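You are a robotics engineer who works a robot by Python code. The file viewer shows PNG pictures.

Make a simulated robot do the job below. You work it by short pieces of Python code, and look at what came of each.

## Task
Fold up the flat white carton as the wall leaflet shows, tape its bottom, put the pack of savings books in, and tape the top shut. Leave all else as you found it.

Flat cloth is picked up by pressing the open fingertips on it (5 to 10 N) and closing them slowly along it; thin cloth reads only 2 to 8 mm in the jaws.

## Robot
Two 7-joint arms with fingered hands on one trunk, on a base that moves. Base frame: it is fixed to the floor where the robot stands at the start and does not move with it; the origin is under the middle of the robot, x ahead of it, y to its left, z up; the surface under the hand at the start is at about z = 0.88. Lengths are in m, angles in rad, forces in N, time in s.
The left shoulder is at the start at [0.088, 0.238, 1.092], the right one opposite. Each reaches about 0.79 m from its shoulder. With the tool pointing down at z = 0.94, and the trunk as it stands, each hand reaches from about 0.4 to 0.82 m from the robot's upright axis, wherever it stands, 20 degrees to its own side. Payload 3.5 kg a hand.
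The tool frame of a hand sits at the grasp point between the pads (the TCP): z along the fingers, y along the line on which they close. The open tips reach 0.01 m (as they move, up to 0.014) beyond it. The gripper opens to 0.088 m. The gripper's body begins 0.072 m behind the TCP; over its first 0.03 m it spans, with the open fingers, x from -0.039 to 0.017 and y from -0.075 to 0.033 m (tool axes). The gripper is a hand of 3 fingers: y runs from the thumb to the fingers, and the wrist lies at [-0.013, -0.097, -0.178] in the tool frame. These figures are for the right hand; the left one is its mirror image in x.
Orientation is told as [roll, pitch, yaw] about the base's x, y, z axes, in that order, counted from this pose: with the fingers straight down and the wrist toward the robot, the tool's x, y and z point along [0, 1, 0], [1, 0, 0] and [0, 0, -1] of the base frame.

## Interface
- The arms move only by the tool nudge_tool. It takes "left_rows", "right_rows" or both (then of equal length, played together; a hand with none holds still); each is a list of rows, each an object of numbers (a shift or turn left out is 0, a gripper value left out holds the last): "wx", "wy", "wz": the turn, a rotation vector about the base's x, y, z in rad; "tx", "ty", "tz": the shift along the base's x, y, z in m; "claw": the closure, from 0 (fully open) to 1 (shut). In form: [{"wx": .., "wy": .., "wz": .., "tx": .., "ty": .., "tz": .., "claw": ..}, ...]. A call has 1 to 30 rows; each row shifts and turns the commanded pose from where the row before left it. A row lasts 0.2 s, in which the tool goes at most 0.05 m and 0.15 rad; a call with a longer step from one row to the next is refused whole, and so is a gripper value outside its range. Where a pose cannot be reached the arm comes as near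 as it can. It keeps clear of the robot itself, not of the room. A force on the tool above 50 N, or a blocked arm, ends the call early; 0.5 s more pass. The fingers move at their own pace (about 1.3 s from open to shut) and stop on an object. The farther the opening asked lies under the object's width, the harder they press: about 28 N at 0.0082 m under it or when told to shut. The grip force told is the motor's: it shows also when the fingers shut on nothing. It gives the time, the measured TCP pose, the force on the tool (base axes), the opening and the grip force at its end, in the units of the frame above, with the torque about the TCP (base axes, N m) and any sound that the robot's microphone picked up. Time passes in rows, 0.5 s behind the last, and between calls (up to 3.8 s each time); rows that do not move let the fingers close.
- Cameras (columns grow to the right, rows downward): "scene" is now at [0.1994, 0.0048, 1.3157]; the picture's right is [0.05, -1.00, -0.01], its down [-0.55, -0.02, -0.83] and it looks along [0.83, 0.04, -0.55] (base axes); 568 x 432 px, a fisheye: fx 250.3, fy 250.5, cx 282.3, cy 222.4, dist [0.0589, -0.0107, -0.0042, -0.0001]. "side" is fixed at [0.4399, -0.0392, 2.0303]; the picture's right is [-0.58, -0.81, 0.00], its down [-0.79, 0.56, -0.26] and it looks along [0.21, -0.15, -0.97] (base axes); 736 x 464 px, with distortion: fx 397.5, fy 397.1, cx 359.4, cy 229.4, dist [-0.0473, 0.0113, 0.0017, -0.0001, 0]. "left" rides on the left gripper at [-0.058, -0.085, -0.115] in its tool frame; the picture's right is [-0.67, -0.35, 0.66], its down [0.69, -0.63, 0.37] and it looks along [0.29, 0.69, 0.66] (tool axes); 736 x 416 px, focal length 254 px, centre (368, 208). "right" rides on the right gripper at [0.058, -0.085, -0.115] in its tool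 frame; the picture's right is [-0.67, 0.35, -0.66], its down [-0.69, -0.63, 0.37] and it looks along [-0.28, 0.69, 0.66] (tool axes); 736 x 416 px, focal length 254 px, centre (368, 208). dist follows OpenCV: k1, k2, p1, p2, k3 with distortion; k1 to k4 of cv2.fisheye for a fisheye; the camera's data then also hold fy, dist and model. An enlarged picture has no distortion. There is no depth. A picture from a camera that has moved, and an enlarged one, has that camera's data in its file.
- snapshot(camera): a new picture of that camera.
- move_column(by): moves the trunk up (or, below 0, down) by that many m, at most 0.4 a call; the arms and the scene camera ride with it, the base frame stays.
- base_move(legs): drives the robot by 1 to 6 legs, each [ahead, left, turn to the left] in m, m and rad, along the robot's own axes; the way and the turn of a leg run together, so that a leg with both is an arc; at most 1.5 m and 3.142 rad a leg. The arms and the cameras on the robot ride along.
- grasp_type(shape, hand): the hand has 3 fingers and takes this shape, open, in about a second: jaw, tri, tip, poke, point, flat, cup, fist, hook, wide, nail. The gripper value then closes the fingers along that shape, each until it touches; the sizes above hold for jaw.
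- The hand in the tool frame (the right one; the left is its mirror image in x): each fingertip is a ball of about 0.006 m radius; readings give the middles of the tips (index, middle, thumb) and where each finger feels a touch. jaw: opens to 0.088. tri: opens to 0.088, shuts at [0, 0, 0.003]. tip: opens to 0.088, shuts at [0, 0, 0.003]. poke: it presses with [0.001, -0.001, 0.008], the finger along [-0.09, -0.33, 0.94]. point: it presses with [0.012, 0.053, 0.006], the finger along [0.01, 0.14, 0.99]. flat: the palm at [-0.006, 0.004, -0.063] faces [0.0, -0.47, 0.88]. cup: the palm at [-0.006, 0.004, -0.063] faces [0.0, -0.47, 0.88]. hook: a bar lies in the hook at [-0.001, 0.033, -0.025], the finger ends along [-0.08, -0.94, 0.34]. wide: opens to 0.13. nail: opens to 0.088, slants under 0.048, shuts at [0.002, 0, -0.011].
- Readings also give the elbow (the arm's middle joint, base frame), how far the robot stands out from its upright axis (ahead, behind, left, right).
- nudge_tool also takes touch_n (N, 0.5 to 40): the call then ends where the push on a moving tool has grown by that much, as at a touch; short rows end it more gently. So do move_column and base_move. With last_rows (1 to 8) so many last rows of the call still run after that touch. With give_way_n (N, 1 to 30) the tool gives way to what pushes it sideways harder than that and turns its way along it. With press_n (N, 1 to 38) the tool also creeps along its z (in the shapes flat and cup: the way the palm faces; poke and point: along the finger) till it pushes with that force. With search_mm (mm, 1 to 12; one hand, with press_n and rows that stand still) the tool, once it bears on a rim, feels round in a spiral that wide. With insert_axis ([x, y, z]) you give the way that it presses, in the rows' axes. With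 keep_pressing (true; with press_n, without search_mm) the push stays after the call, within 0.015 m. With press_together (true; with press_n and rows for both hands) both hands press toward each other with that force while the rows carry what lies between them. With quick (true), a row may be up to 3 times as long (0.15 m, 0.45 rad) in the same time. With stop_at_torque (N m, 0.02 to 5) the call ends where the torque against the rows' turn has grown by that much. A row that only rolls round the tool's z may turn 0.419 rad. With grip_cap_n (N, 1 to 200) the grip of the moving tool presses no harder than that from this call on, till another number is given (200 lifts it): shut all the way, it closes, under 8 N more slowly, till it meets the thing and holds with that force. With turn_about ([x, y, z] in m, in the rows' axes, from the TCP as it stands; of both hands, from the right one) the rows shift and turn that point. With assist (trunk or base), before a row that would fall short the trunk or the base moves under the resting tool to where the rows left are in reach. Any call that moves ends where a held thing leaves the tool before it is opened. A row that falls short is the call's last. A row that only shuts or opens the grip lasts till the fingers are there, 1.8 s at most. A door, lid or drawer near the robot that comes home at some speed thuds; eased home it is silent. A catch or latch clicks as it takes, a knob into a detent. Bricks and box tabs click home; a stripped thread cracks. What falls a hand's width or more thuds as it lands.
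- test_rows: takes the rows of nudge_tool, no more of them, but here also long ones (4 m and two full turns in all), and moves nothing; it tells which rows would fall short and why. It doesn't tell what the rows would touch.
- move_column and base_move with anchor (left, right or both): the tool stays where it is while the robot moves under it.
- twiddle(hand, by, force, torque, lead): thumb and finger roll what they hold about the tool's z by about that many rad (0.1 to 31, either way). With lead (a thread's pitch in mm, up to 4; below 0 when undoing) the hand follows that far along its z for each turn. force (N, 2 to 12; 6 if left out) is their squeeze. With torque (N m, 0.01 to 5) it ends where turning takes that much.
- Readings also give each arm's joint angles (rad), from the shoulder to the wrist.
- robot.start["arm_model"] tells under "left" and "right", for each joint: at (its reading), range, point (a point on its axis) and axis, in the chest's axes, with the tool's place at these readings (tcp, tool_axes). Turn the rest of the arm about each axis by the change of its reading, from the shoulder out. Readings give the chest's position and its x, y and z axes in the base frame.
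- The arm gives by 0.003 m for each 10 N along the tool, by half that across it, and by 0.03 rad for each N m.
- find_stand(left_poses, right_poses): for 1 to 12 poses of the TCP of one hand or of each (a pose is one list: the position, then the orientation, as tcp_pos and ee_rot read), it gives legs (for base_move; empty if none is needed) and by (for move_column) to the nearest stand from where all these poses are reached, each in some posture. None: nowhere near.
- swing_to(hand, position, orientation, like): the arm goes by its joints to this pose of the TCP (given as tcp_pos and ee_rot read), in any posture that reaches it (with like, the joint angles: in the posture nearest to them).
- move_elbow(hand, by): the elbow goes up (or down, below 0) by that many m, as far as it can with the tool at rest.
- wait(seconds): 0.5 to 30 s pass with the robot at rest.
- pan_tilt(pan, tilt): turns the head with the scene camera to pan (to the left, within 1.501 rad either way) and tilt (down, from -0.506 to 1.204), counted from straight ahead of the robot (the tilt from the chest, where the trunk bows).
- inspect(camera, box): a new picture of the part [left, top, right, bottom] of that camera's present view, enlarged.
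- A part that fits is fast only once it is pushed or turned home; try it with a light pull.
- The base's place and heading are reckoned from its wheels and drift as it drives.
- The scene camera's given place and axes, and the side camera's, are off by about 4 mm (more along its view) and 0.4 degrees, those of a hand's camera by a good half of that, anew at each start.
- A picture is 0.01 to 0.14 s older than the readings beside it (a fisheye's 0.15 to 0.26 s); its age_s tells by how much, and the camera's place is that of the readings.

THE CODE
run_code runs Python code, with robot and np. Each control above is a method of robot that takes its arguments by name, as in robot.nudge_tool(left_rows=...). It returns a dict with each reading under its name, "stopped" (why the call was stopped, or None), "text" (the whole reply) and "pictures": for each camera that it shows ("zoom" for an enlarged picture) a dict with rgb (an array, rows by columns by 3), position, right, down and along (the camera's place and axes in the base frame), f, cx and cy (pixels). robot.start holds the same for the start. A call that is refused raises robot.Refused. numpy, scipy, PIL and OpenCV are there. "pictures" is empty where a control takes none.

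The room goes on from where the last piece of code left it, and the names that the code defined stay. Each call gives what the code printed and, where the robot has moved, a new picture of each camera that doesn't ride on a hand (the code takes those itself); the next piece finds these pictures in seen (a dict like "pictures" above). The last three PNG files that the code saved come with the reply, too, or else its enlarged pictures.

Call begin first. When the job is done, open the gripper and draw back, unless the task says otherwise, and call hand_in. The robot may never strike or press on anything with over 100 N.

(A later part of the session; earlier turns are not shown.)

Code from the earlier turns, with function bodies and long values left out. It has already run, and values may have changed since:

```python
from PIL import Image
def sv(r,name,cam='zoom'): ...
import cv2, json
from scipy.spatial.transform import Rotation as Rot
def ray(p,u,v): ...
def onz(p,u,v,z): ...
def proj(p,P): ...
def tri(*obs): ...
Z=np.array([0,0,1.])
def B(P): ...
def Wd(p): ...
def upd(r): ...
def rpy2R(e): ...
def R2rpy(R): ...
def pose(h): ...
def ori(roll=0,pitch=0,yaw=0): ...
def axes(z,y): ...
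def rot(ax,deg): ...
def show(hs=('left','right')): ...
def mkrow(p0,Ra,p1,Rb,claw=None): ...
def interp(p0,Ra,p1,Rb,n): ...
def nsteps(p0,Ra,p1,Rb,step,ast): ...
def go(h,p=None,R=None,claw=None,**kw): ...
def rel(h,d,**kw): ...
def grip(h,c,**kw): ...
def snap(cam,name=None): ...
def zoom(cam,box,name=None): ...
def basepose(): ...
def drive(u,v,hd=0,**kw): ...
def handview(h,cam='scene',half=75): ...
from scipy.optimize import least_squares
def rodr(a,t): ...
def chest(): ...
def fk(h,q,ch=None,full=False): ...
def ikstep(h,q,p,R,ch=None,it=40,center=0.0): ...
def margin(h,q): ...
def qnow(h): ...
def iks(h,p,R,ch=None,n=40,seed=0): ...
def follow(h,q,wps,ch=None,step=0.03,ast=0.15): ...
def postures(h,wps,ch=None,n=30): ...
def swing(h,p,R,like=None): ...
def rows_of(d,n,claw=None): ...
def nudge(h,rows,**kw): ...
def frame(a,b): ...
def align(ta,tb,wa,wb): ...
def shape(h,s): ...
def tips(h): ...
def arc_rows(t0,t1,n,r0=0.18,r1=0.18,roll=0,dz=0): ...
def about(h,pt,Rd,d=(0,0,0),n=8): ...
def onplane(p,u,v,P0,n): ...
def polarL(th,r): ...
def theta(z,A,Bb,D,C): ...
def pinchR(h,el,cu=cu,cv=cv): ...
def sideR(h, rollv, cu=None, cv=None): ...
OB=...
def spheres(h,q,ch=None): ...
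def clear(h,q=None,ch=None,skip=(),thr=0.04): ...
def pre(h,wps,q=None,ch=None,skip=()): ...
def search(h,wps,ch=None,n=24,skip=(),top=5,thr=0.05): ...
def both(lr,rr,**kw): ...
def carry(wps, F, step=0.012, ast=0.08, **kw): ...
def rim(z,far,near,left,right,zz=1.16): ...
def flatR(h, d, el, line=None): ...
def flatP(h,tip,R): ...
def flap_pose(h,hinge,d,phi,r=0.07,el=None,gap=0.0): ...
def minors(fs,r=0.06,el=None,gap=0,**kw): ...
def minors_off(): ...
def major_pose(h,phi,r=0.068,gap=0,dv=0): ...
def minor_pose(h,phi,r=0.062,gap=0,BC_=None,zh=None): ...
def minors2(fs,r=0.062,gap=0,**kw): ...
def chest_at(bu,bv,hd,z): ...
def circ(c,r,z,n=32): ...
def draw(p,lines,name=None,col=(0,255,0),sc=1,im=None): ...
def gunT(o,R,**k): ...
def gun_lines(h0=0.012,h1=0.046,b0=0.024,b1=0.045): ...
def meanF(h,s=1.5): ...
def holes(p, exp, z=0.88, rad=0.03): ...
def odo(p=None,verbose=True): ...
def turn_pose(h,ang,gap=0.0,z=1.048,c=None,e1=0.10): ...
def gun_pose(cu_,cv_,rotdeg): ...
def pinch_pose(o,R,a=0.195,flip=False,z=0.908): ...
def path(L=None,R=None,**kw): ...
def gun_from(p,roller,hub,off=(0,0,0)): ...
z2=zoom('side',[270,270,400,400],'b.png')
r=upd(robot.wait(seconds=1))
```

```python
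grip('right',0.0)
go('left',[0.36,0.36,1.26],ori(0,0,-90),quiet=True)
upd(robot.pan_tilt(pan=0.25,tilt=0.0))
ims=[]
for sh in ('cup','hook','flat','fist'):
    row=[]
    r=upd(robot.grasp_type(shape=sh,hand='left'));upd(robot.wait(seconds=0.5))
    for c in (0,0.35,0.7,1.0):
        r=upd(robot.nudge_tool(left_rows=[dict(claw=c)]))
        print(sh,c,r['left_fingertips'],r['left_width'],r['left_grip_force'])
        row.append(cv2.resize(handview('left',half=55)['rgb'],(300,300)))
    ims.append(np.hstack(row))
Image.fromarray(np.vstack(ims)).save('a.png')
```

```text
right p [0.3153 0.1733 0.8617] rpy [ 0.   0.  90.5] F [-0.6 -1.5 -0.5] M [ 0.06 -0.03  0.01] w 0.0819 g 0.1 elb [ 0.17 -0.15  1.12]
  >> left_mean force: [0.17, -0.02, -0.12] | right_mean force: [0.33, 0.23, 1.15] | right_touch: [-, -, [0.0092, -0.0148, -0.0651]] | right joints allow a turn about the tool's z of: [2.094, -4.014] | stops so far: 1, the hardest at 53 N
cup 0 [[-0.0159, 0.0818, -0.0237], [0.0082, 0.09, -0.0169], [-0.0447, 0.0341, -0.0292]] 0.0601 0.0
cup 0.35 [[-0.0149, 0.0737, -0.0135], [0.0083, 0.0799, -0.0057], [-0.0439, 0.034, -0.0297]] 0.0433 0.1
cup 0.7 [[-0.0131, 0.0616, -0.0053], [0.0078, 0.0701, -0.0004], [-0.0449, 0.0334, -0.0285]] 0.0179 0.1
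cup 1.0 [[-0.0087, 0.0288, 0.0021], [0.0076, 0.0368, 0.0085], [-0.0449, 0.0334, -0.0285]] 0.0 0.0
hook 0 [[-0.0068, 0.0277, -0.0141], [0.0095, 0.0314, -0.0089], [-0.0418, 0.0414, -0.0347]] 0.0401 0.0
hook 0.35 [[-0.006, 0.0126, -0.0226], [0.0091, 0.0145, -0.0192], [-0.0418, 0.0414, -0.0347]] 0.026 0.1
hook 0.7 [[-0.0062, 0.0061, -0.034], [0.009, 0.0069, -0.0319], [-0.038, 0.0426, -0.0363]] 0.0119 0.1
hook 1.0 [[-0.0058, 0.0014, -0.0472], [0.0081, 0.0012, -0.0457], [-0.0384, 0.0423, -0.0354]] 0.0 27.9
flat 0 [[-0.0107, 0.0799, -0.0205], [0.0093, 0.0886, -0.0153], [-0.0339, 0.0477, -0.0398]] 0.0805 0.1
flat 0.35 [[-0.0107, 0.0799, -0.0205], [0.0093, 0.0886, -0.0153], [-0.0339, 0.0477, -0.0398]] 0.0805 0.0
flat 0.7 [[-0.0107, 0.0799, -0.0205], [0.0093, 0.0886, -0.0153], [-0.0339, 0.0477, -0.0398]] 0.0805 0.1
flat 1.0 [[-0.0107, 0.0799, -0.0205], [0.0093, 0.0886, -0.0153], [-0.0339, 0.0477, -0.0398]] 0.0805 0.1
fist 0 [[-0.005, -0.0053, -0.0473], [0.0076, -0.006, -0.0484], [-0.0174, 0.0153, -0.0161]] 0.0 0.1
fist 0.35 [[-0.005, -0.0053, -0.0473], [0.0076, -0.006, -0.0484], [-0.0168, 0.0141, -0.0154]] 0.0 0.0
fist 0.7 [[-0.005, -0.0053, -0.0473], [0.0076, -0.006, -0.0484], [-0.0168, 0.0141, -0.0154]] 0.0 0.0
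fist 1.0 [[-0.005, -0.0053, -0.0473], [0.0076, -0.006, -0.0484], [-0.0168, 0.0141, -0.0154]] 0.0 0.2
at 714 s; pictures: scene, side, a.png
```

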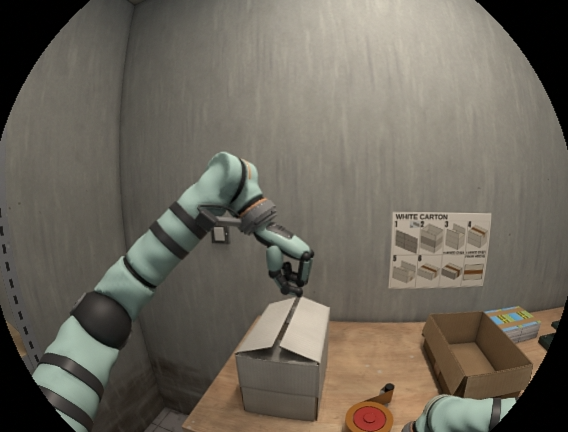

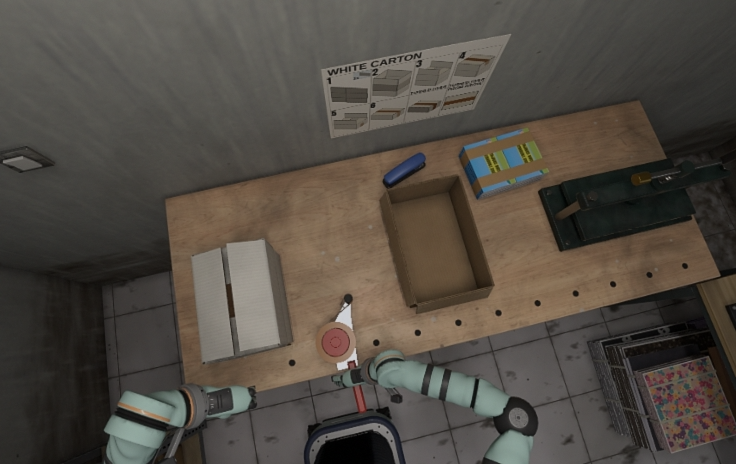

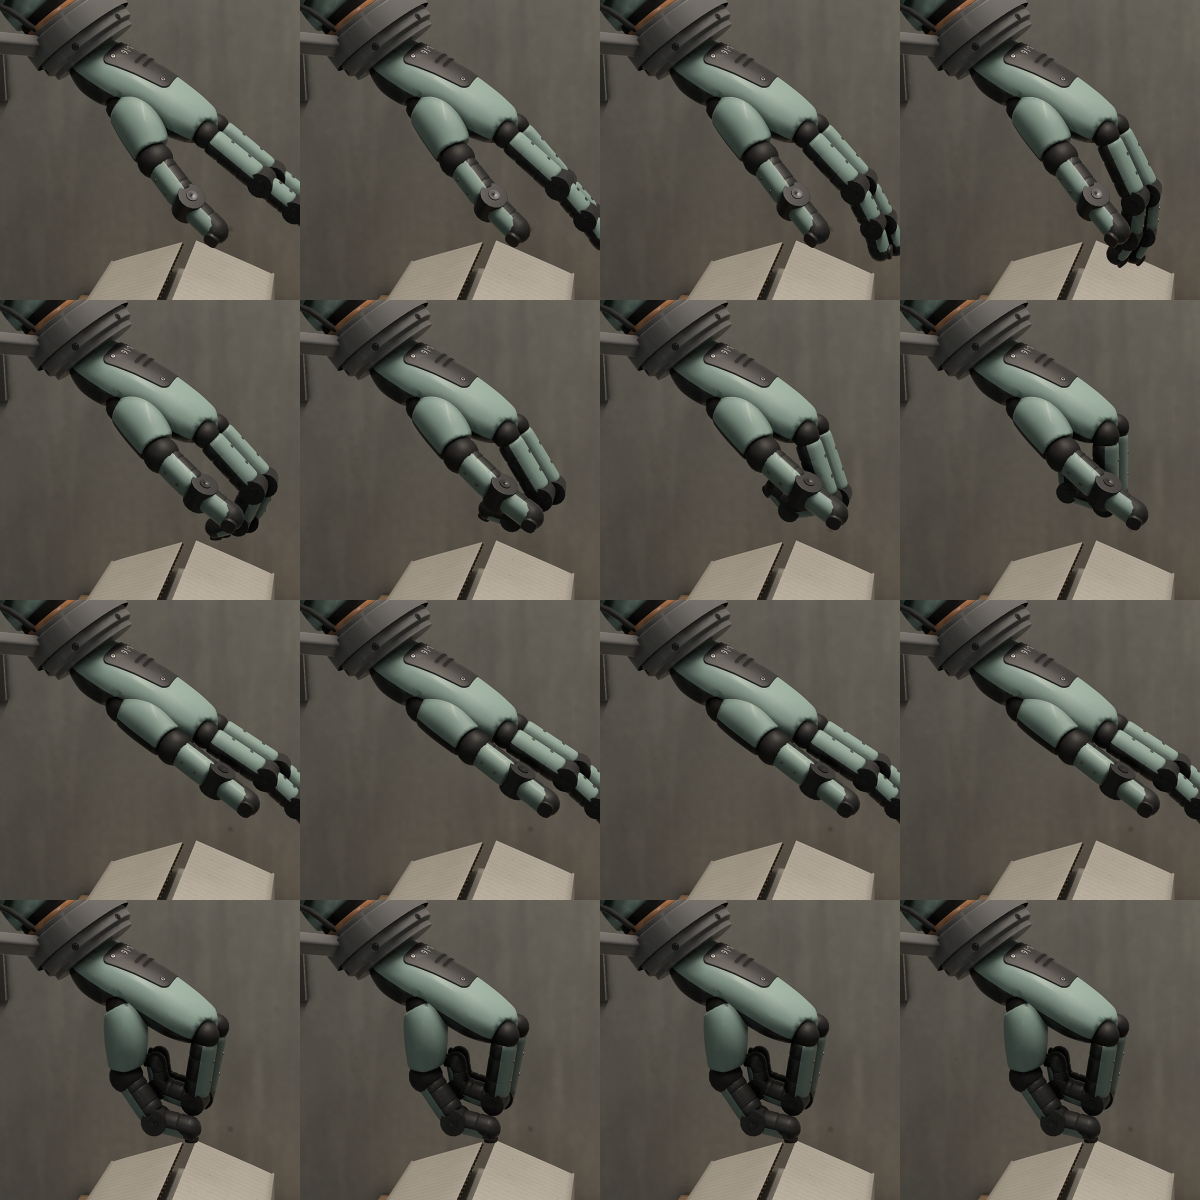

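```python
shape('left','jaw');go('left',[0.40,0.45,1.26],ori(0,0,-40),quiet=True)
upd(robot.pan_tilt(pan=-0.2,tilt=0.65))
r=upd(robot.grasp_type(shape='fist',hand='right'));show(['right']);print(r['right_fingertips'])
r=upd(robot.wait(seconds=1));show(['right']);print(r['right_fingertips'])
z1=zoom('scene',[210,200,350,330],'a.png')
pr=snap('right','b.png')
```

```text
left jaw [[-0.005, 0.0442, 0.0041], [0.0087, 0.0411, 0.0041], [-0.0021, -0.0459, 0.0036]] None
right p [0.3157 0.1747 0.8594] rpy [ 0.5 -0.1 90.5] F [-0.5 -0.7 -3.9] M [ 0.22  0.28 -0.03] w 0.0 g 0.1 elb [ 0.18 -0.16  1.12]
  >> right_touch: [[0.0061, -0.0052, -0.0338], [-0.0092, -0.0056, -0.0349], [0.0188, -0.0082, -0.0337]] | stops so far: 1, the hardest at 53 N
[[0.0055, -0.0056, -0.032], [-0.0093, -0.0068, -0.0319], [0.0206, 0.0122, -0.0137]]
right p [0.315  0.1734 0.8596] rpy [ 0.6 -0.1 90.5] F [-0.   0.1 -4.9] M [0.15 0.32 0.  ] w 0.0 g 0.0 elb [ 0.18 -0.16  1.12]
  >> left_mean force: [-0.01, -0.06, 0.33] | right_mean force: [0.48, 0.06, -3.87] | right_touch: [[0.0045, -0.0092, -0.0374], [-0.0083, -0.0095, -0.0379], [0.008, -0.0184, -0.0435]] | stops so far: 1, the hardest at 53 N
[[0.0026, -0.0105, -0.0342], [-0.0082, -0.0095, -0.0363], [0.0164, 0.0106, -0.0168]]
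at 723 s; pictures: scene, side, a.png, b.png
```

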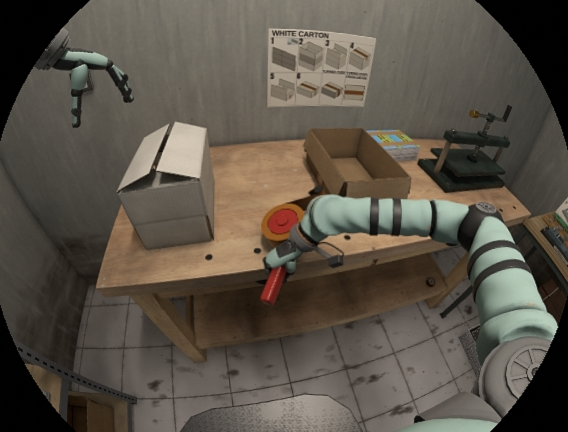

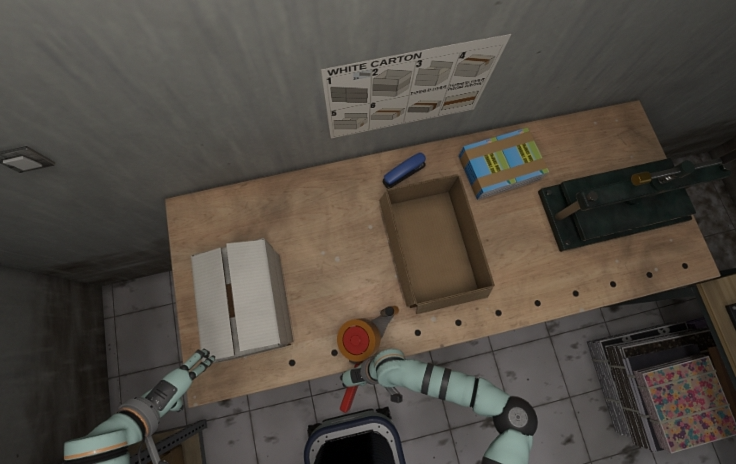

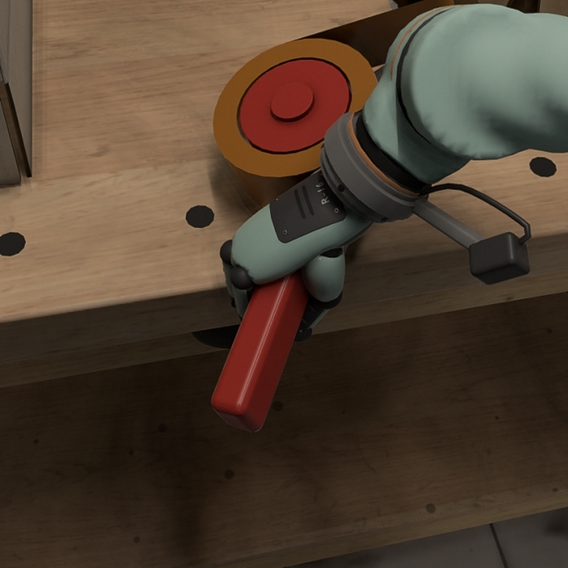

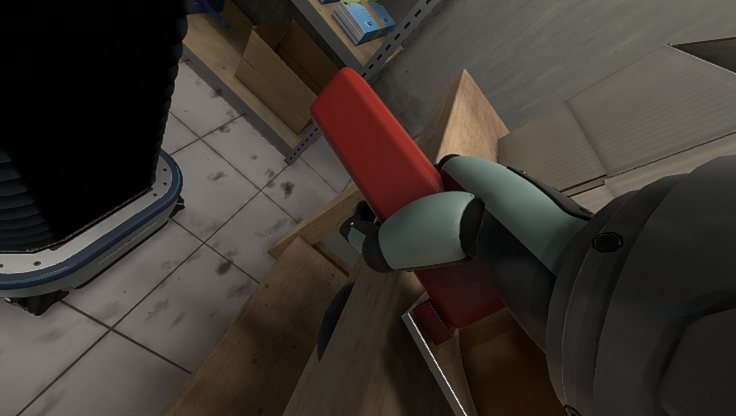

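```python
path(R=[(pose('right')[0]+[0,0.0,0.05],None),(pose('right')[0]+[0.04,0.02,0.07],rot(Z,15)@pose('right')[1])],step=0.01,ast=0.05)
r=upd(robot.wait(seconds=2));print(r['right_fingertips'])
z2=zoom('side',[290,280,420,410],'b.png')
z1=zoom('scene',[215,155,365,305],'a.png')
pr=snap('right','c.png')
```

```text
right p [0.3537 0.194  0.9302] rpy [  0.6  -0.2 105.8] F [-0.7 -0.3 -4.3] M [ 0.06  0.36 -0.04] w 0.0 g 0.2 elb [ 0.2  -0.12  1.14]
  >> right_touch: [[0.0028, -0.0106, -0.0386], [-0.0081, -0.0112, -0.0393], [0.01, -0.0177, -0.0434]] | right joints allow a turn about the tool's z of: [3.142, -1.047] | stops so far: 1, the hardest at 53 N
[[0.0038, -0.0128, -0.0361], [-0.0086, -0.0113, -0.0367], [0.0199, 0.0112, -0.0152]]
at 728 s; pictures: scene, side, b.png, a.png, c.png
```

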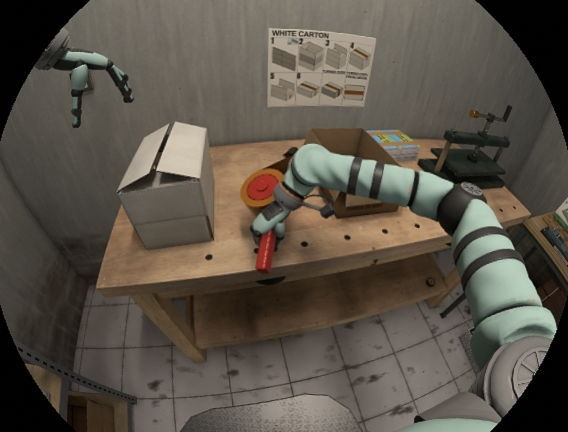

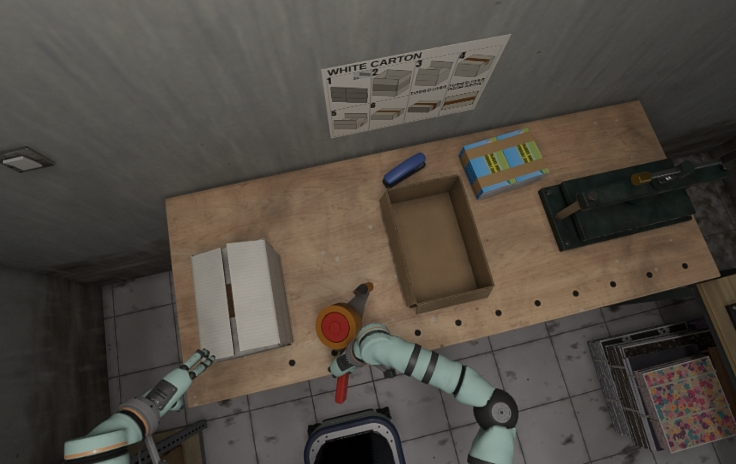

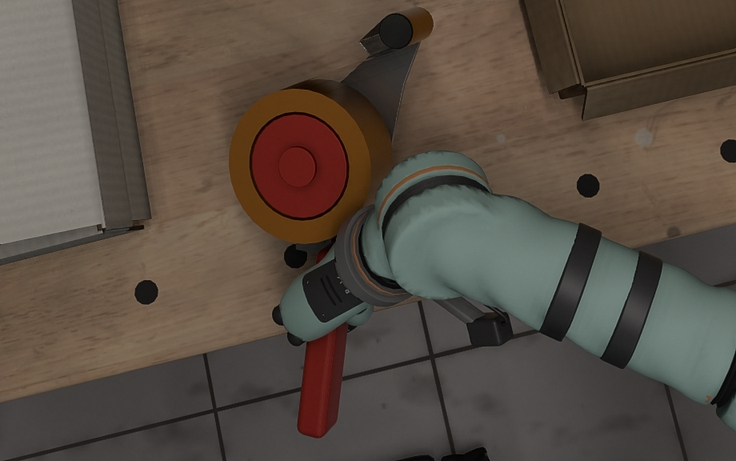

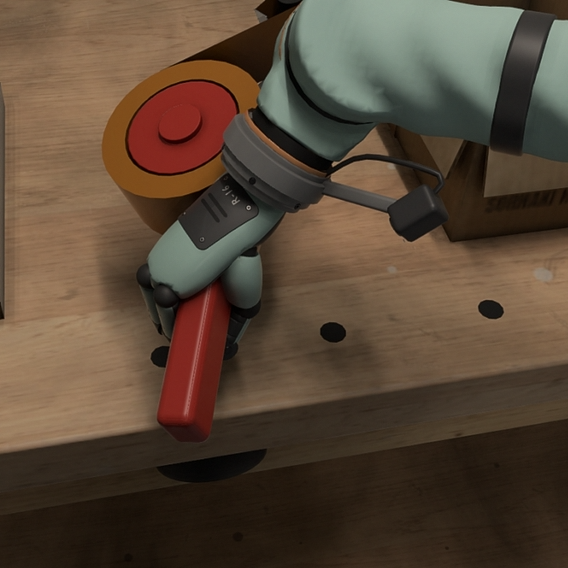

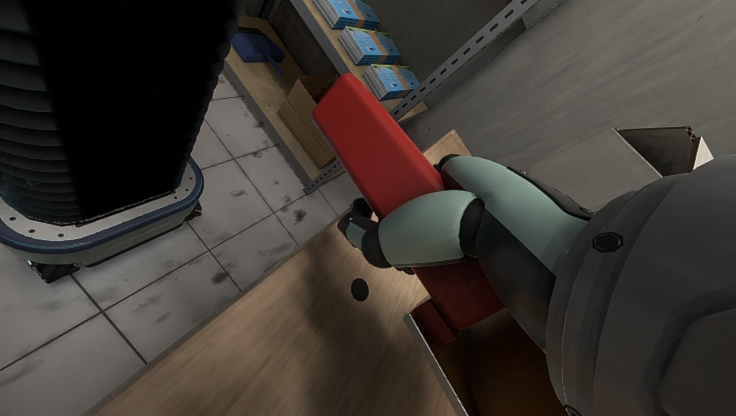

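```python
zs=zoom('side',[270,270,400,400])
o_,R_,rd=gun_from(zs,(412,99),(368,253))
for n,uv,z in [('plate trail rear',(378,353),0.883),('plate lead rear',(446,336),0.883),('blade tip',(383,122),0.933),('handle front lead',(436,317),0.926),('handle front trail',(411,323),0.926)]: print(n,R_.T@(B(onz(zs,*uv,z))-o_))
GF={'roller_top':[0,0,-0.0255],'roller_bot':[0,0,0.0255],'hub':[0.105,0.06,-0.030],'plate_lead':[0.182,0.0215,0.027],'plate_trail':[0.182,0.0705,0.027],'hend':[0.295,0.0345,-0.0005],'blade_top':[0.0115,0.026,-0.0245],'blade_bot':[0.0115,0.026,0.0245],'hend_top':[0.292,0.0345,-0.0165]}
SOFF=np.array([0.005,0.005,0.0]) # side-camera frame -> present reckoning
def fitgun(obs,o0,R0_,prior=0.0):
    def res(x):
        o=o0+x[:3];R=Rot.from_rotvec(x[3:]).as_matrix()@R0_;out=[]
        for p,f,uv,*w in obs:
            P=o+R@np.array(GF[f] if isinstance(f,str) else f)
            if p['position'][2]>1.9: P=P-SOFF
            oo,d=ray(p,*uv);oo=B(oo);d=B(d);e=(P-oo)-d*((P-oo)@d);out+=list(e*(w[0] if w else 1))
        return out+list(prior*x*[1,1,1,0.1,0.1,0.1])
    s=least_squares(res,np.zeros(6));o=o0+s.x[:3];R=Rot.from_rotvec(s.x[3:]).as_matrix()@R0_
    print('resid mm',(np.linalg.norm(np.array(s.fun[:3*len(obs)]).reshape(-1,3),axis=1)*1000).round(1));return o,R
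def drawgun(p,o,R,name,sc=1): return draw(p,gunT(o-(SOFF if p['position'][2]>1.9 else 0),R),name,sc=sc)
def set_tool_gun(o,R):
    global TG
    p,Rt=pose('right');TG=(Rt.T@(o-p),Rt.T@R);print('gun in tool',TG[0],'\n',TG[1].round(3))
def gun_now():
    p,Rt=pose('right');return p+Rt@TG[0],Rt@TG[1]
def tool_for(o,R):
    Rt=R@TG[1].T;return o-Rt@TG[0],Rt
oo,RR=fitgun([(z2,'hub',(297,166)),(z2,'roller_top',(395,31)),(z2,'roller_bot',(421,22),0.5),(z1,'hub',(181,122)),(pr,'plate_lead',(406,316)),(z2,'hend_top',(311,432),0.7),(z1,'hend_top',(176,423),0.7),(pr,'hend',(331,90),0.3)],*gun_pose(0.44,0.2,-110))
set_tool_gun(oo,RR)
drawgun(z2,oo,RR,'a.png');drawgun(z1,oo,RR,'b.png');drawgun(pr,oo,RR,'c.png');
```

```text
gun hub [0.4202 0.1985] rot -89.0 len 0.1197
plate trail rear [0.1799 0.073  0.0255]
plate lead rear [0.1807 0.0186 0.0255]
blade tip [ 0.0126  0.0266 -0.0245]
handle front lead [ 0.1628  0.0217 -0.0175]
handle front trail [ 0.1623  0.041  -0.0175]
resid mm [1.9 0.4 1.  0.9 2.9 2.6 2.5 2.4]
gun in tool [-0.1456 -0.144  -0.12  ] 
 [[ 0.793 -0.609 -0.024]
 [ 0.55   0.731 -0.404]
 [ 0.264  0.307  0.915]]
at 728 s; pictures: a.png, b.png, c.png
```

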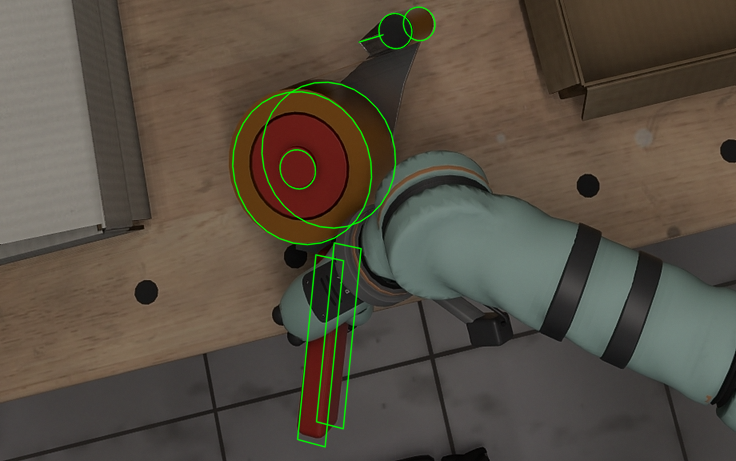

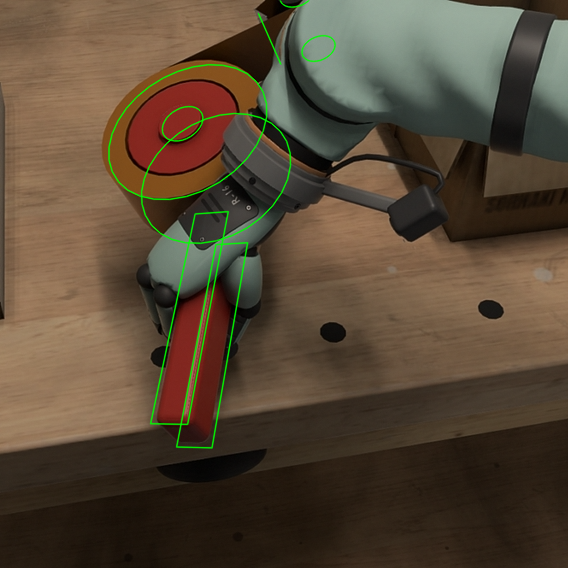

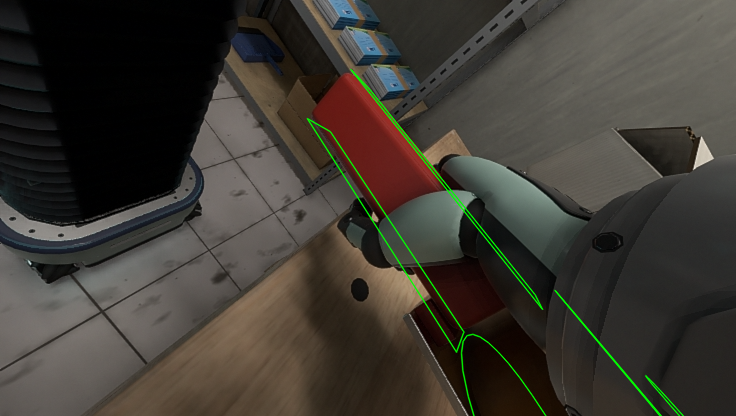

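```python
def gunR(tau,yaw=0):
    t=np.radians(tau);R=np.array([[-np.sin(t),0,np.cos(t)],[np.cos(t),0,np.sin(t)],[0,1,0]]).T;return rot(Z,yaw)@R
print(np.linalg.det(gunR(10)))
uf,un,vc,zt=0.705,0.443,0.41,1.076
def gp(u,z,tau,v=None): return tool_for(np.array([u,vc if v is None else v,z]),gunR(tau))
w1=[gp(uf+0.05,zt+0.08,-25),gp(uf+0.012,zt-0.045,-25),gp(uf+0.012,zt,-20),gp(uf,zt+0.012,-10),gp(0.59,zt+0.012,-5)]
w2=[gp(0.59,zt+0.012,-5),gp(un+0.03,zt+0.012,10),gp(un-0.012,zt,55),gp(un-0.012,zt-0.05,55),gp(un-0.025,zt-0.05,25)]
for bu,bv,hd,zz in [(0.08,0.33,0,1.15),(0.06,0.36,10,1.15),(0.04,0.36,20,1.15)]:
    print('A',bu,bv,hd,zz);search('right',w1,chest_at(bu,bv,hd,zz),top=3,n=14,skip=('gun',))
for bu,bv,hd,zz in [(-0.10,0.33,0,1.15),(-0.12,0.36,10,1.15),(-0.14,0.36,20,1.15)]:
    print('B',bu,bv,hd,zz);search('right',w2,chest_at(bu,bv,hd,zz),top=3,n=14,skip=('gun',))
print(qnow('right'),chest()[0])
```

```text
0.9999999999999999
A 0.08 0.33 0 1.15
A 0.06 0.36 10 1.15
A 0.04 0.36 20 1.15
B -0.1 0.33 0 1.15
B -0.12 0.36 10 1.15
right err 0.000 m 0.52 [ 1.8   0.51 -1.49  0.63  1.78  0.59  1.  ] elb [0.29 0.18 1.2 ] -> [ 1.43  0.86 -1.29  1.96  1.52  1.34 -0.31] {'white': (0.028, 0)}
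right err 0.000 m 0.54 [ 1.54  0.14  0.2   0.62  2.22 -0.26 -0.63] elb [0.28 0.24 1.12] -> [ 0.79  0.26 -0.41  1.93  1.31  0.25 -0.09] {'white': (0.014, 11)}
right err 0.000 m 0.48 [ 1.55  0.31 -0.37  0.62  0.44  0.2   1.47] elb [0.29 0.21 1.14] -> [ 0.73  0.08 -0.28  1.93  0.2   0.07  1.  ] {'white': (0.008, 11)}
B -0.14 0.36 20 1.15
right err 0.000 m 0.41 [ 1.7   0.83 -1.4   0.9   1.9   0.6   0.77] elb [0.31 0.16 1.2 ] -> [ 1.36  1.11 -1.28  2.07  1.52  1.42 -0.34] {'white': (0.028, 0)}
right err 0.000 m 0.35 [ 1.76  0.84 -1.56  0.9  -0.85 -0.67 -1.99] elb [0.31 0.16 1.22] -> [ 1.65  1.13 -1.64  2.07 -0.62 -1.69 -2.47] {'white': (0.028, 0)}
right err 0.000 m 0.44 [ 1.35  0.46 -0.11  0.88  2.25 -0.05 -0.39] elb [0.3  0.21 1.1 ] -> [ 0.69  0.4  -0.26  2.04  1.51  0.26 -0.27] {'white': (0.016, 10)}
[ 1.421  0.855 -1.253  1.517  2.419 -1.306 -0.677] [-0.1241  0.2579  1.1545]
at 728 s; pictures: none, as the robot has not moved
```

```python
def gp(u,z,tau,v): return tool_for(np.array([u,v,z]),gunR(tau))
def runs(uc,vc,zt):
    uf,un=uc+0.131,uc-0.131
    return [gp(uf+0.03,zt+0.03,-20,vc),gp(uf+0.03,zt-0.045,-20,vc),gp(uf+0.012,zt-0.045,-20,vc),gp(uf+0.012,zt,-15,vc),gp(uf,zt+0.012,-10,vc),gp(uc+0.01,zt+0.012,-5,vc)],[gp(uc+0.01,zt+0.012,-5,vc),gp(un+0.03,zt+0.012,10,vc),gp(un-0.012,zt,55,vc),gp(un-0.012,zt-0.05,55,vc),gp(un-0.025,zt-0.05,25,vc)]
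for uc,vc in [(0.51,0.36)]:
    OB['white']=([uc-0.131,vc-0.093,0.88],[uc+0.131,vc+0.093,1.078])
    w1,w2=runs(uc,vc,1.076)
    for bu,bv,hd,zz in [(0.05,0.33,0,1.15),(0.0,0.33,20,1.15),(-0.04,0.36,25,1.15)]:
        print('A',bu,bv,hd,zz);search('right',w1,chest_at(bu,bv,hd,zz),top=2,n=12,skip=('gun',))
    for bu,bv,hd,zz in [(-0.14,0.33,0,1.15),(-0.18,0.33,20,1.15),(-0.10,0.36,25,1.15)]:
        print('B',bu,bv,hd,zz);search('right',w2,chest_at(bu,bv,hd,zz),top=2,n=12,skip=('gun',))
```

```text
A 0.05 0.33 0 1.15
right err 0.000 m 0.56 [ 1.88  0.44 -1.44  0.81 -0.53 -0.38 -2.35] elb [0.42 0.11 1.22] -> [ 1.96  0.81 -1.56  1.89 -0.1  -1.28 -2.44] {'white': (0.032, 0)}
right err 0.000 m 0.46 [ 1.92  0.45 -1.55  0.81  2.41  0.41  0.71] elb [0.42 0.11 1.23] -> [ 1.91  0.81 -1.51  1.89  2.33  1.26 -0.05] {'white': (0.032, 0)}
A 0.0 0.33 20 1.15
right err 0.000 m 0.45 [ 1.79  0.99 -1.52  1.13 -0.36 -0.5  -2.42] elb [0.44 0.09 1.23] -> [ 1.89  1.28 -1.62  2.06 -0.09 -1.31 -2.47] {'white': (0.032, 0)}
right err 0.000 m 0.35 [ 1.82  0.99 -1.57  1.13  2.51  0.51  0.5 ] elb [0.44 0.09 1.24] -> [ 1.83  1.28 -1.54  2.06  2.33  1.29 -0.09] {'white': (0.032, 0)}
A -0.04 0.36 25 1.15
right err 0.000 m 0.48 [ 1.66  1.1  -1.35  1.04 -0.6  -0.33 -2.37] elb [0.42 0.12 1.21] -> [ 1.71  1.49 -1.48  2.04 -0.23 -1.12 -2.49] {'white': (0.032, 0)}
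right err 0.000 m 0.48 [ 1.71  1.11 -1.45  1.04  2.33  0.36  0.69] elb [0.42 0.12 1.22] -> [ 1.69  1.49 -1.46  2.04  2.3   1.12  0.03] {'white': (0.032, 0)}
B -0.14 0.33 0 1.15
right err 0.000 m 0.50 [ 1.87  0.42 -1.54  0.78  1.93  0.65  0.87] elb [0.23 0.12 1.21] -> [ 1.54  0.72 -1.4   1.99  1.51  1.41 -0.32] {}
right err 0.000 m 0.44 [ 1.51  0.03 -0.03  0.76  2.23 -0.14 -0.52] elb [0.22 0.17 1.11] -> [ 0.81  0.14 -0.53  1.96  1.32  0.22 -0.1 ] {'white': (0.044, 11)}
B -0.18 0.33 20 1.15
right err 0.000 m 0.33 [ 1.24  0.59 -0.24  1.17 -0.25 -0.14  2.34] elb [0.26 0.14 1.07] -> [ 0.58  0.24 -0.14  2.16 -0.56 -0.06  1.87] {'white': (0.033, 11)}
right err 0.000 m 0.31 [ 1.26  0.68 -0.4   1.17  2.36  0.2  -0.3 ] elb [0.26 0.12 1.09] -> [ 0.67  0.6  -0.37  2.16  1.65  0.48 -0.42] {'white': (0.05, 11)}
B -0.1 0.36 25 1.15
right err 0.021 m 0.04 [ 1.6   1.4  -1.37  1.78  2.25  0.93  0.19] elb [0.33 0.03 1.22] -> [ 0.35 -0.01 -0.    2.47  1.09 -0.31  0.19] {}
right err 0.021 m 0.04 [ 1.03  1.1  -0.47  1.75  2.53  0.61 -0.4 ] elb [0.34 0.05 1.1 ] -> [ 0.35 -0.01 -0.    2.47  1.09 -0.31  0.19] {}
at 728 s; pictures: none, as the robot has not moved
```

```python
uc,vc,zt=0.575,0.41,1.076
OB['white']=([uc-0.131,vc-0.093,0.88],[uc+0.131,vc+0.093,1.078])
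w1,w2=runs(uc,vc,zt)
for bu,bv,hd,zz in [(0.07,0.35,20,1.17),(0.08,0.35,12,1.17)]:
    print('A',bu,bv,hd,zz);ch=chest_at(bu,bv,hd,zz);search('right',w1,ch,top=2,n=12,skip=('gun',))
    search('left',[([uc-0.10,vc,zt+0.08],ori(0,0,-90)),([uc-0.10,vc,zt+0.01],ori(0,0,-90)),([uc-0.10,vc+0.1,zt+0.06],ori(0,0,-90))],ch,top=2,n=12,skip=('gun','white'))
for bu,bv,hd,zz in [(-0.11,0.35,20,1.17),(-0.09,0.35,12,1.17)]:
    print('B',bu,bv,hd,zz);ch=chest_at(bu,bv,hd,zz);search('right',w2,ch,top=2,n=12,skip=('gun',))
    search('left',[([uc,vc+0.08,zt+0.06],ori(-10,0,0)),([uc,vc+0.08,zt+0.01],ori(-10,0,0))],ch,top=2,n=12,skip=('gun','white'))
```

```text
A 0.07 0.35 20 1.17
right err 0.000 m 0.51 [ 1.73  0.88 -1.49  1.06 -0.37 -0.54 -2.43] elb [0.51 0.13 1.24] -> [ 1.81  1.16 -1.59  2.   -0.09 -1.38 -2.47] {'white': (0.032, 0)}
right err 0.000 m 0.37 [ 1.75  0.88 -1.52  1.07  2.49  0.55  0.46] elb [0.51 0.13 1.24] -> [ 1.71  1.15 -1.47  2.    2.28  1.34 -0.16] {'white': (0.032, 0)}
left err 0.000 m 0.81 [ 1.61  0.41 -0.7   1.51 -1.95  1.89  2.08] elb [0.34 0.7  1.18] -> [ 1.51  0.68 -0.74  1.58 -1.81  1.89  1.9 ] {}
left err 0.000 m 0.26 [ 1.84  0.61 -1.09  1.52  2.57 -1.49 -0.14] elb [0.32 0.73 1.26] -> [ 1.63  0.78 -0.94  1.59  2.6  -1.7  -0.18] {}
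A 0.08 0.35 12 1.17
right err 0.000 m 0.52 [ 1.76  0.62 -1.42  0.85 -0.51 -0.43 -2.39] elb [0.49 0.15 1.23] -> [ 1.82  0.95 -1.55  1.89 -0.12 -1.32 -2.48] {'white': (0.032, 0)}
right err 0.000 m 0.46 [ 1.78  0.62 -1.49  0.85  2.41  0.45  0.59] elb [0.49 0.15 1.23] -> [ 1.73  0.95 -1.44  1.89  2.28  1.28 -0.14] {'white': (0.032, 0)}
left err 0.000 m 0.69 [ 1.64  0.72 -0.85  1.73 -1.69  1.64  2.28] elb [0.36 0.74 1.22] -> [ 1.5   0.98 -0.83  1.79 -1.58  1.68  2.06] {}
left err 0.000 m 0.23 [ 1.88  0.86 -1.21  1.74  2.59 -1.33 -0.13] elb [0.34 0.75 1.29] -> [ 1.64  1.06 -1.04  1.8   2.63 -1.52 -0.21] {}
B -0.11 0.35 20 1.17
right err 0.000 m 0.42 [ 1.21  0.39 -0.07  1.09  0.33 -0.08  1.48] elb [0.31 0.2  1.08] -> [ 0.55  0.12 -0.18  2.07 -0.01  0.04  1.15] {'white': (0.029, 11)}
right err 0.000 m 0.41 [ 1.23  0.49 -0.24  1.09  2.33  0.12 -0.45] elb [0.32 0.18 1.09] -> [ 0.6   0.32 -0.31  2.07  1.39  0.25 -0.24] {'white': (0.045, 11)}
B -0.09 0.35 12 1.17
right err 0.000 m 0.47 [ 1.32  0.26 -0.16  0.97  2.28  0.02 -0.51] elb [0.31 0.2  1.09] -> [ 0.68  0.23 -0.44  2.    1.29  0.27 -0.16] {'white': (0.043, 11)}
right err 0.000 m 0.46 [ 1.72  0.67 -1.47  0.99  2.02  0.73  0.6 ] elb [0.33 0.13 1.22] -> [ 1.4   0.85 -1.36  2.03  1.47  1.47 -0.43] {}
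left err 0.000 m 0.74 [ 1.8   0.43 -1.06  0.77  1.72 -1.41  0.98] elb [0.22 0.64 1.24] -> [ 1.71  0.45 -1.09  0.86  1.64 -1.33  1.02] {}
left err 0.000 m 0.13 [ 1.75 -0.2   0.9   0.77  2.1   1.78  2.55] elb [0.22 0.51 1.18] -> [ 1.65 -0.27  0.92  0.86  2.11  1.71  2.52] {}
at 728 s; pictures: none, as the robot has not moved
```

```python
def gun_wps(targets,n=None,step=0.04,ast=0.2):
    cur=gun_now();out=[]
    for o,R in targets:
        o=cur[0] if o is None else np.array(o,float);R=cur[1] if R is None else R
        out+=[tool_for(*t) for t in interp(*cur,o,R,nsteps(*cur,o,R,step,ast))];cur=(o,R)
    return out
def gun_show():
    o,R=gun_now();print('gun roller',o,'tau %.1f'%np.degrees(np.arctan2(-R[0,0],R[2,0])),'c',R[:,2].round(3))
gun_show()
w=gun_wps([([0.54,0.14,1.16],None),([0.45,0.17,1.12],gunR(0))]);pre('right',w,skip=('gun',))
r=path(R=w,step=0.06,ast=0.25,test=True)
```

```text
gun roller [0.5338 0.0943 1.0479] tau 105.4 c [ 0.121 -0.382 -0.916]
right err 0.000 margin 0.36 q [ 1.16  0.25 -0.02  1.52  0.89 -0.39  1.1 ] {}
every row is in reach
right fingertips at the last pose, as now bent (base frame): [[0.519, -0.01, 1.335], [0.525, -0.013, 1.325], [0.536, -0.006, 1.364]]
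at 728 s; pictures: scene, side
```

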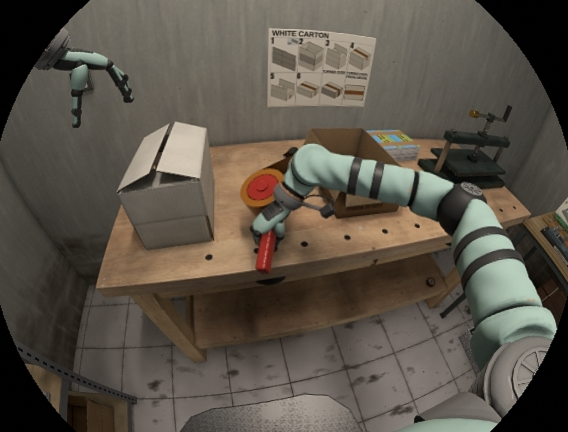

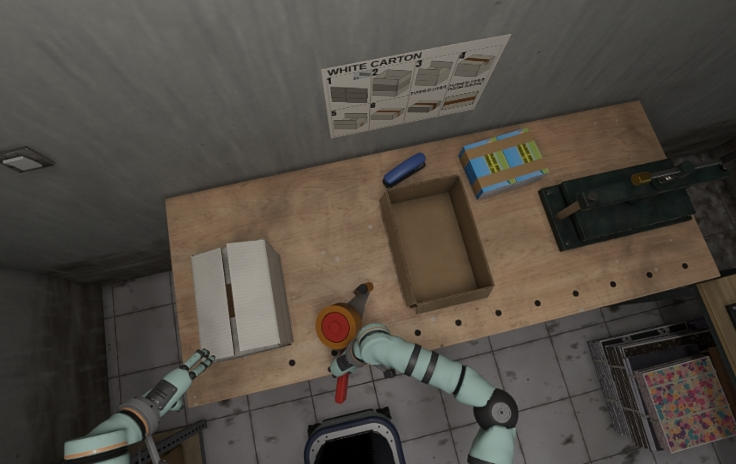

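```python
w=gun_wps([([0.54,0.14,1.08],None),([0.49,0.19,1.03],gunR(0))]);pre('right',w,skip=('gun',))
path(R=w,step=0.02,ast=0.08);print(qnow('right'),clear('right'))
r=upd(robot.wait(seconds=2));print(r['right_fingertips'])
upd(robot.pan_tilt(pan=0,tilt=0.3))
go('left',[0.47,0.47,1.20],ori(0,-20,-95),quiet=True)
def autozoom(cam,pts,name=None,pad=12):
    p=snap(cam);uv=proj(p,np.array([Wd(x) for x in pts]));lo=uv.min(0)-pad;hi=uv.max(0)+pad
    H,W_=p['rgb'].shape[:2];return zoom(cam,[max(0,lo[0]),max(0,lo[1]),min(W_,hi[0]),min(H,hi[1])],name)
o,R=gun_now();pts=np.vstack(gunT(o,R))
z1=autozoom('scene',pts);pl=snap('left');pr=snap('right')
drawgun(z1,o,R,'a.png',1.3);drawgun(pl,o,R,'b.png',1.3);drawgun(pr,o,R,'c.png');
```

```text
right err 0.000 margin 0.43 q [ 1.09  0.23 -0.13  1.3   1.92 -0.16 -0.08] {}
right p [0.5473 0.237  1.2564] rpy [107.7 -32.8 -28.7] F [-0.9  0.6 -4.3] M [0.24 0.   0.  ] w 0.0 g 0.1 elb [ 0.2  -0.01  1.02]
  >> right_touch: [[0.004, -0.0114, -0.0398], [-0.0076, -0.0124, -0.0401], [0.0099, -0.019, -0.0421]] | right joints allow a turn about the tool's z of: [0.524, -1.047] | stops so far: 1, the hardest at 53 N
[ 1.114  0.328 -0.265  1.318  2.375 -0.049 -0.456] {}
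[[0.0041, -0.0132, -0.0365], [-0.008, -0.0145, -0.0379], [0.0188, 0.0102, -0.0139]]
at 743 s; pictures: scene, side, a.png, b.png, c.png
```

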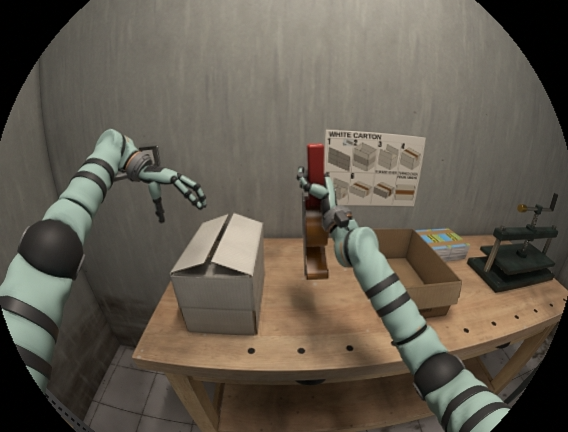

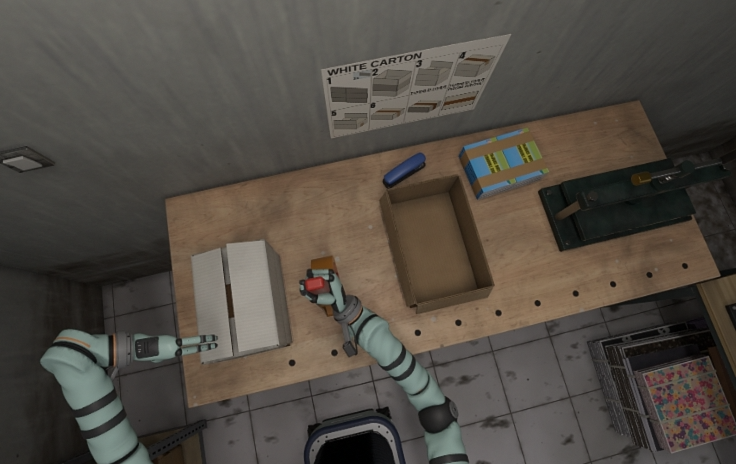

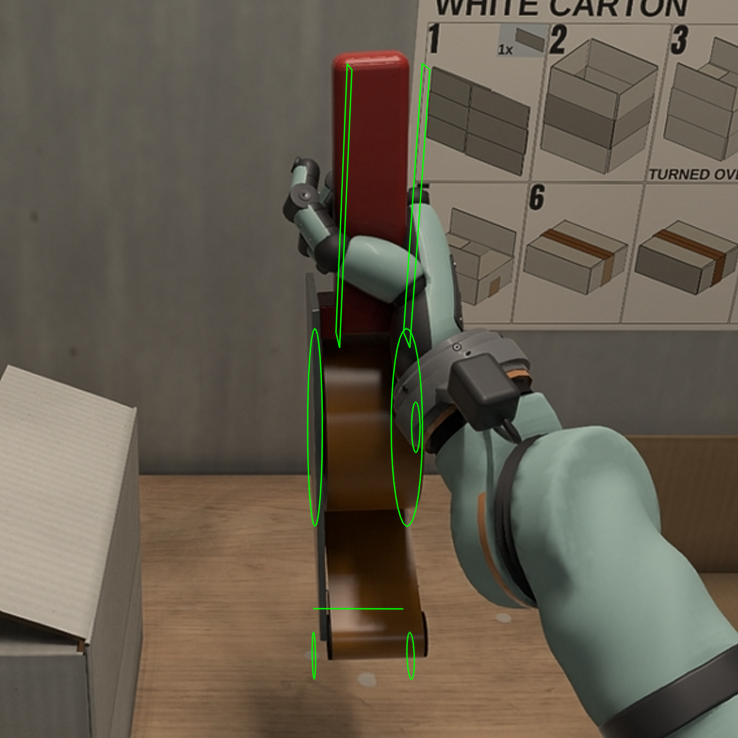

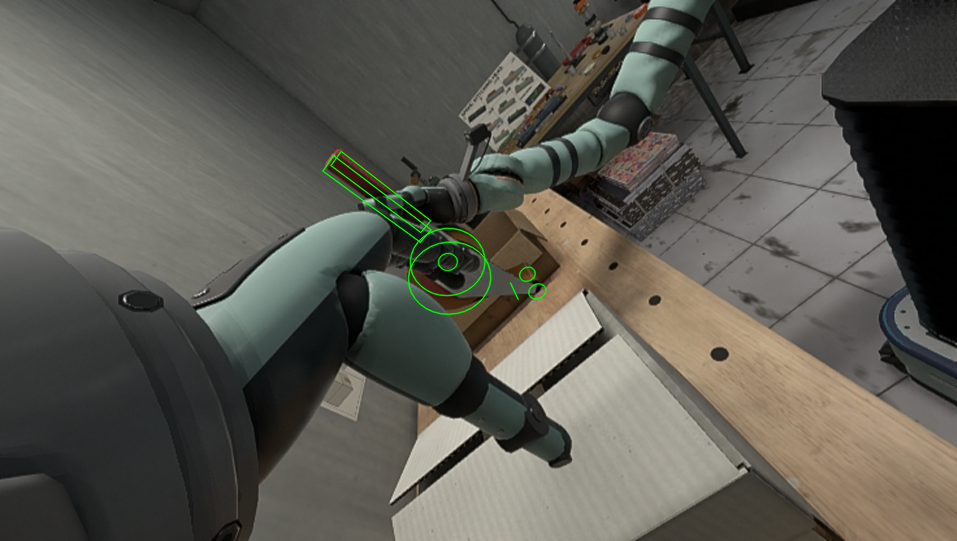

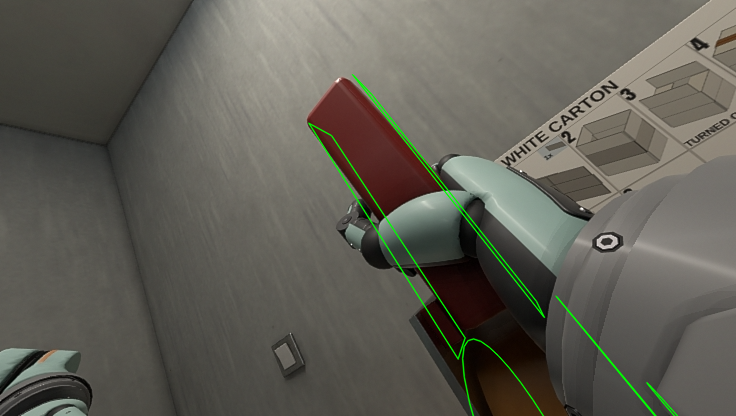

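```python
CAM={'left':(np.array([-0.058,-0.085,-0.115]),np.array([[-0.67,-0.35,0.66],[0.69,-0.63,0.37],[0.29,0.69,0.66]])),'right':(np.array([0.058,-0.085,-0.115]),np.array([[-0.67,0.35,-0.66],[-0.69,-0.63,0.37],[-0.28,0.69,0.66]]))}
def look(h,campos,target,Rref,px=None):
    px=px or ((500,140) if h=='left' else (236,140))
    d=np.array([(px[0]-368)/254,(px[1]-208)/254,1])@CAM[h][1];d/=np.linalg.norm(d)
    t=np.array(target,float)-campos;t/=np.linalg.norm(t);a=Rref@d
    ax=np.cross(a,t);R=Rot.from_rotvec(ax/np.linalg.norm(ax)*np.arccos(np.clip(a@t,-1,1))).as_matrix()@Rref
    return np.array(campos)-R@CAM[h][0],R
w=[look('left',np.array([0.42,0.50,1.26]),[0.51,0.2,1.15],ori(0,-20,-60))];print(w[0][0],np.degrees(R2rpy(w[0][1])));pre('left',w)
path(L=w,quiet=True)
zl=autozoom('left',pts,'a.png');z1=autozoom('scene',pts,'b.png');z2=autozoom('side',pts,'c.png',pad=20)
```

```text
[0.5358 0.4132 1.2064] [ -3.2803 -32.6658 -57.6367]
left err 0.000 margin 0.22 q [ 1.47  0.7  -0.28  0.9   2.1  -1.49 -0.24] {}
at 745 s; pictures: scene, side, a.png, b.png, c.png
```

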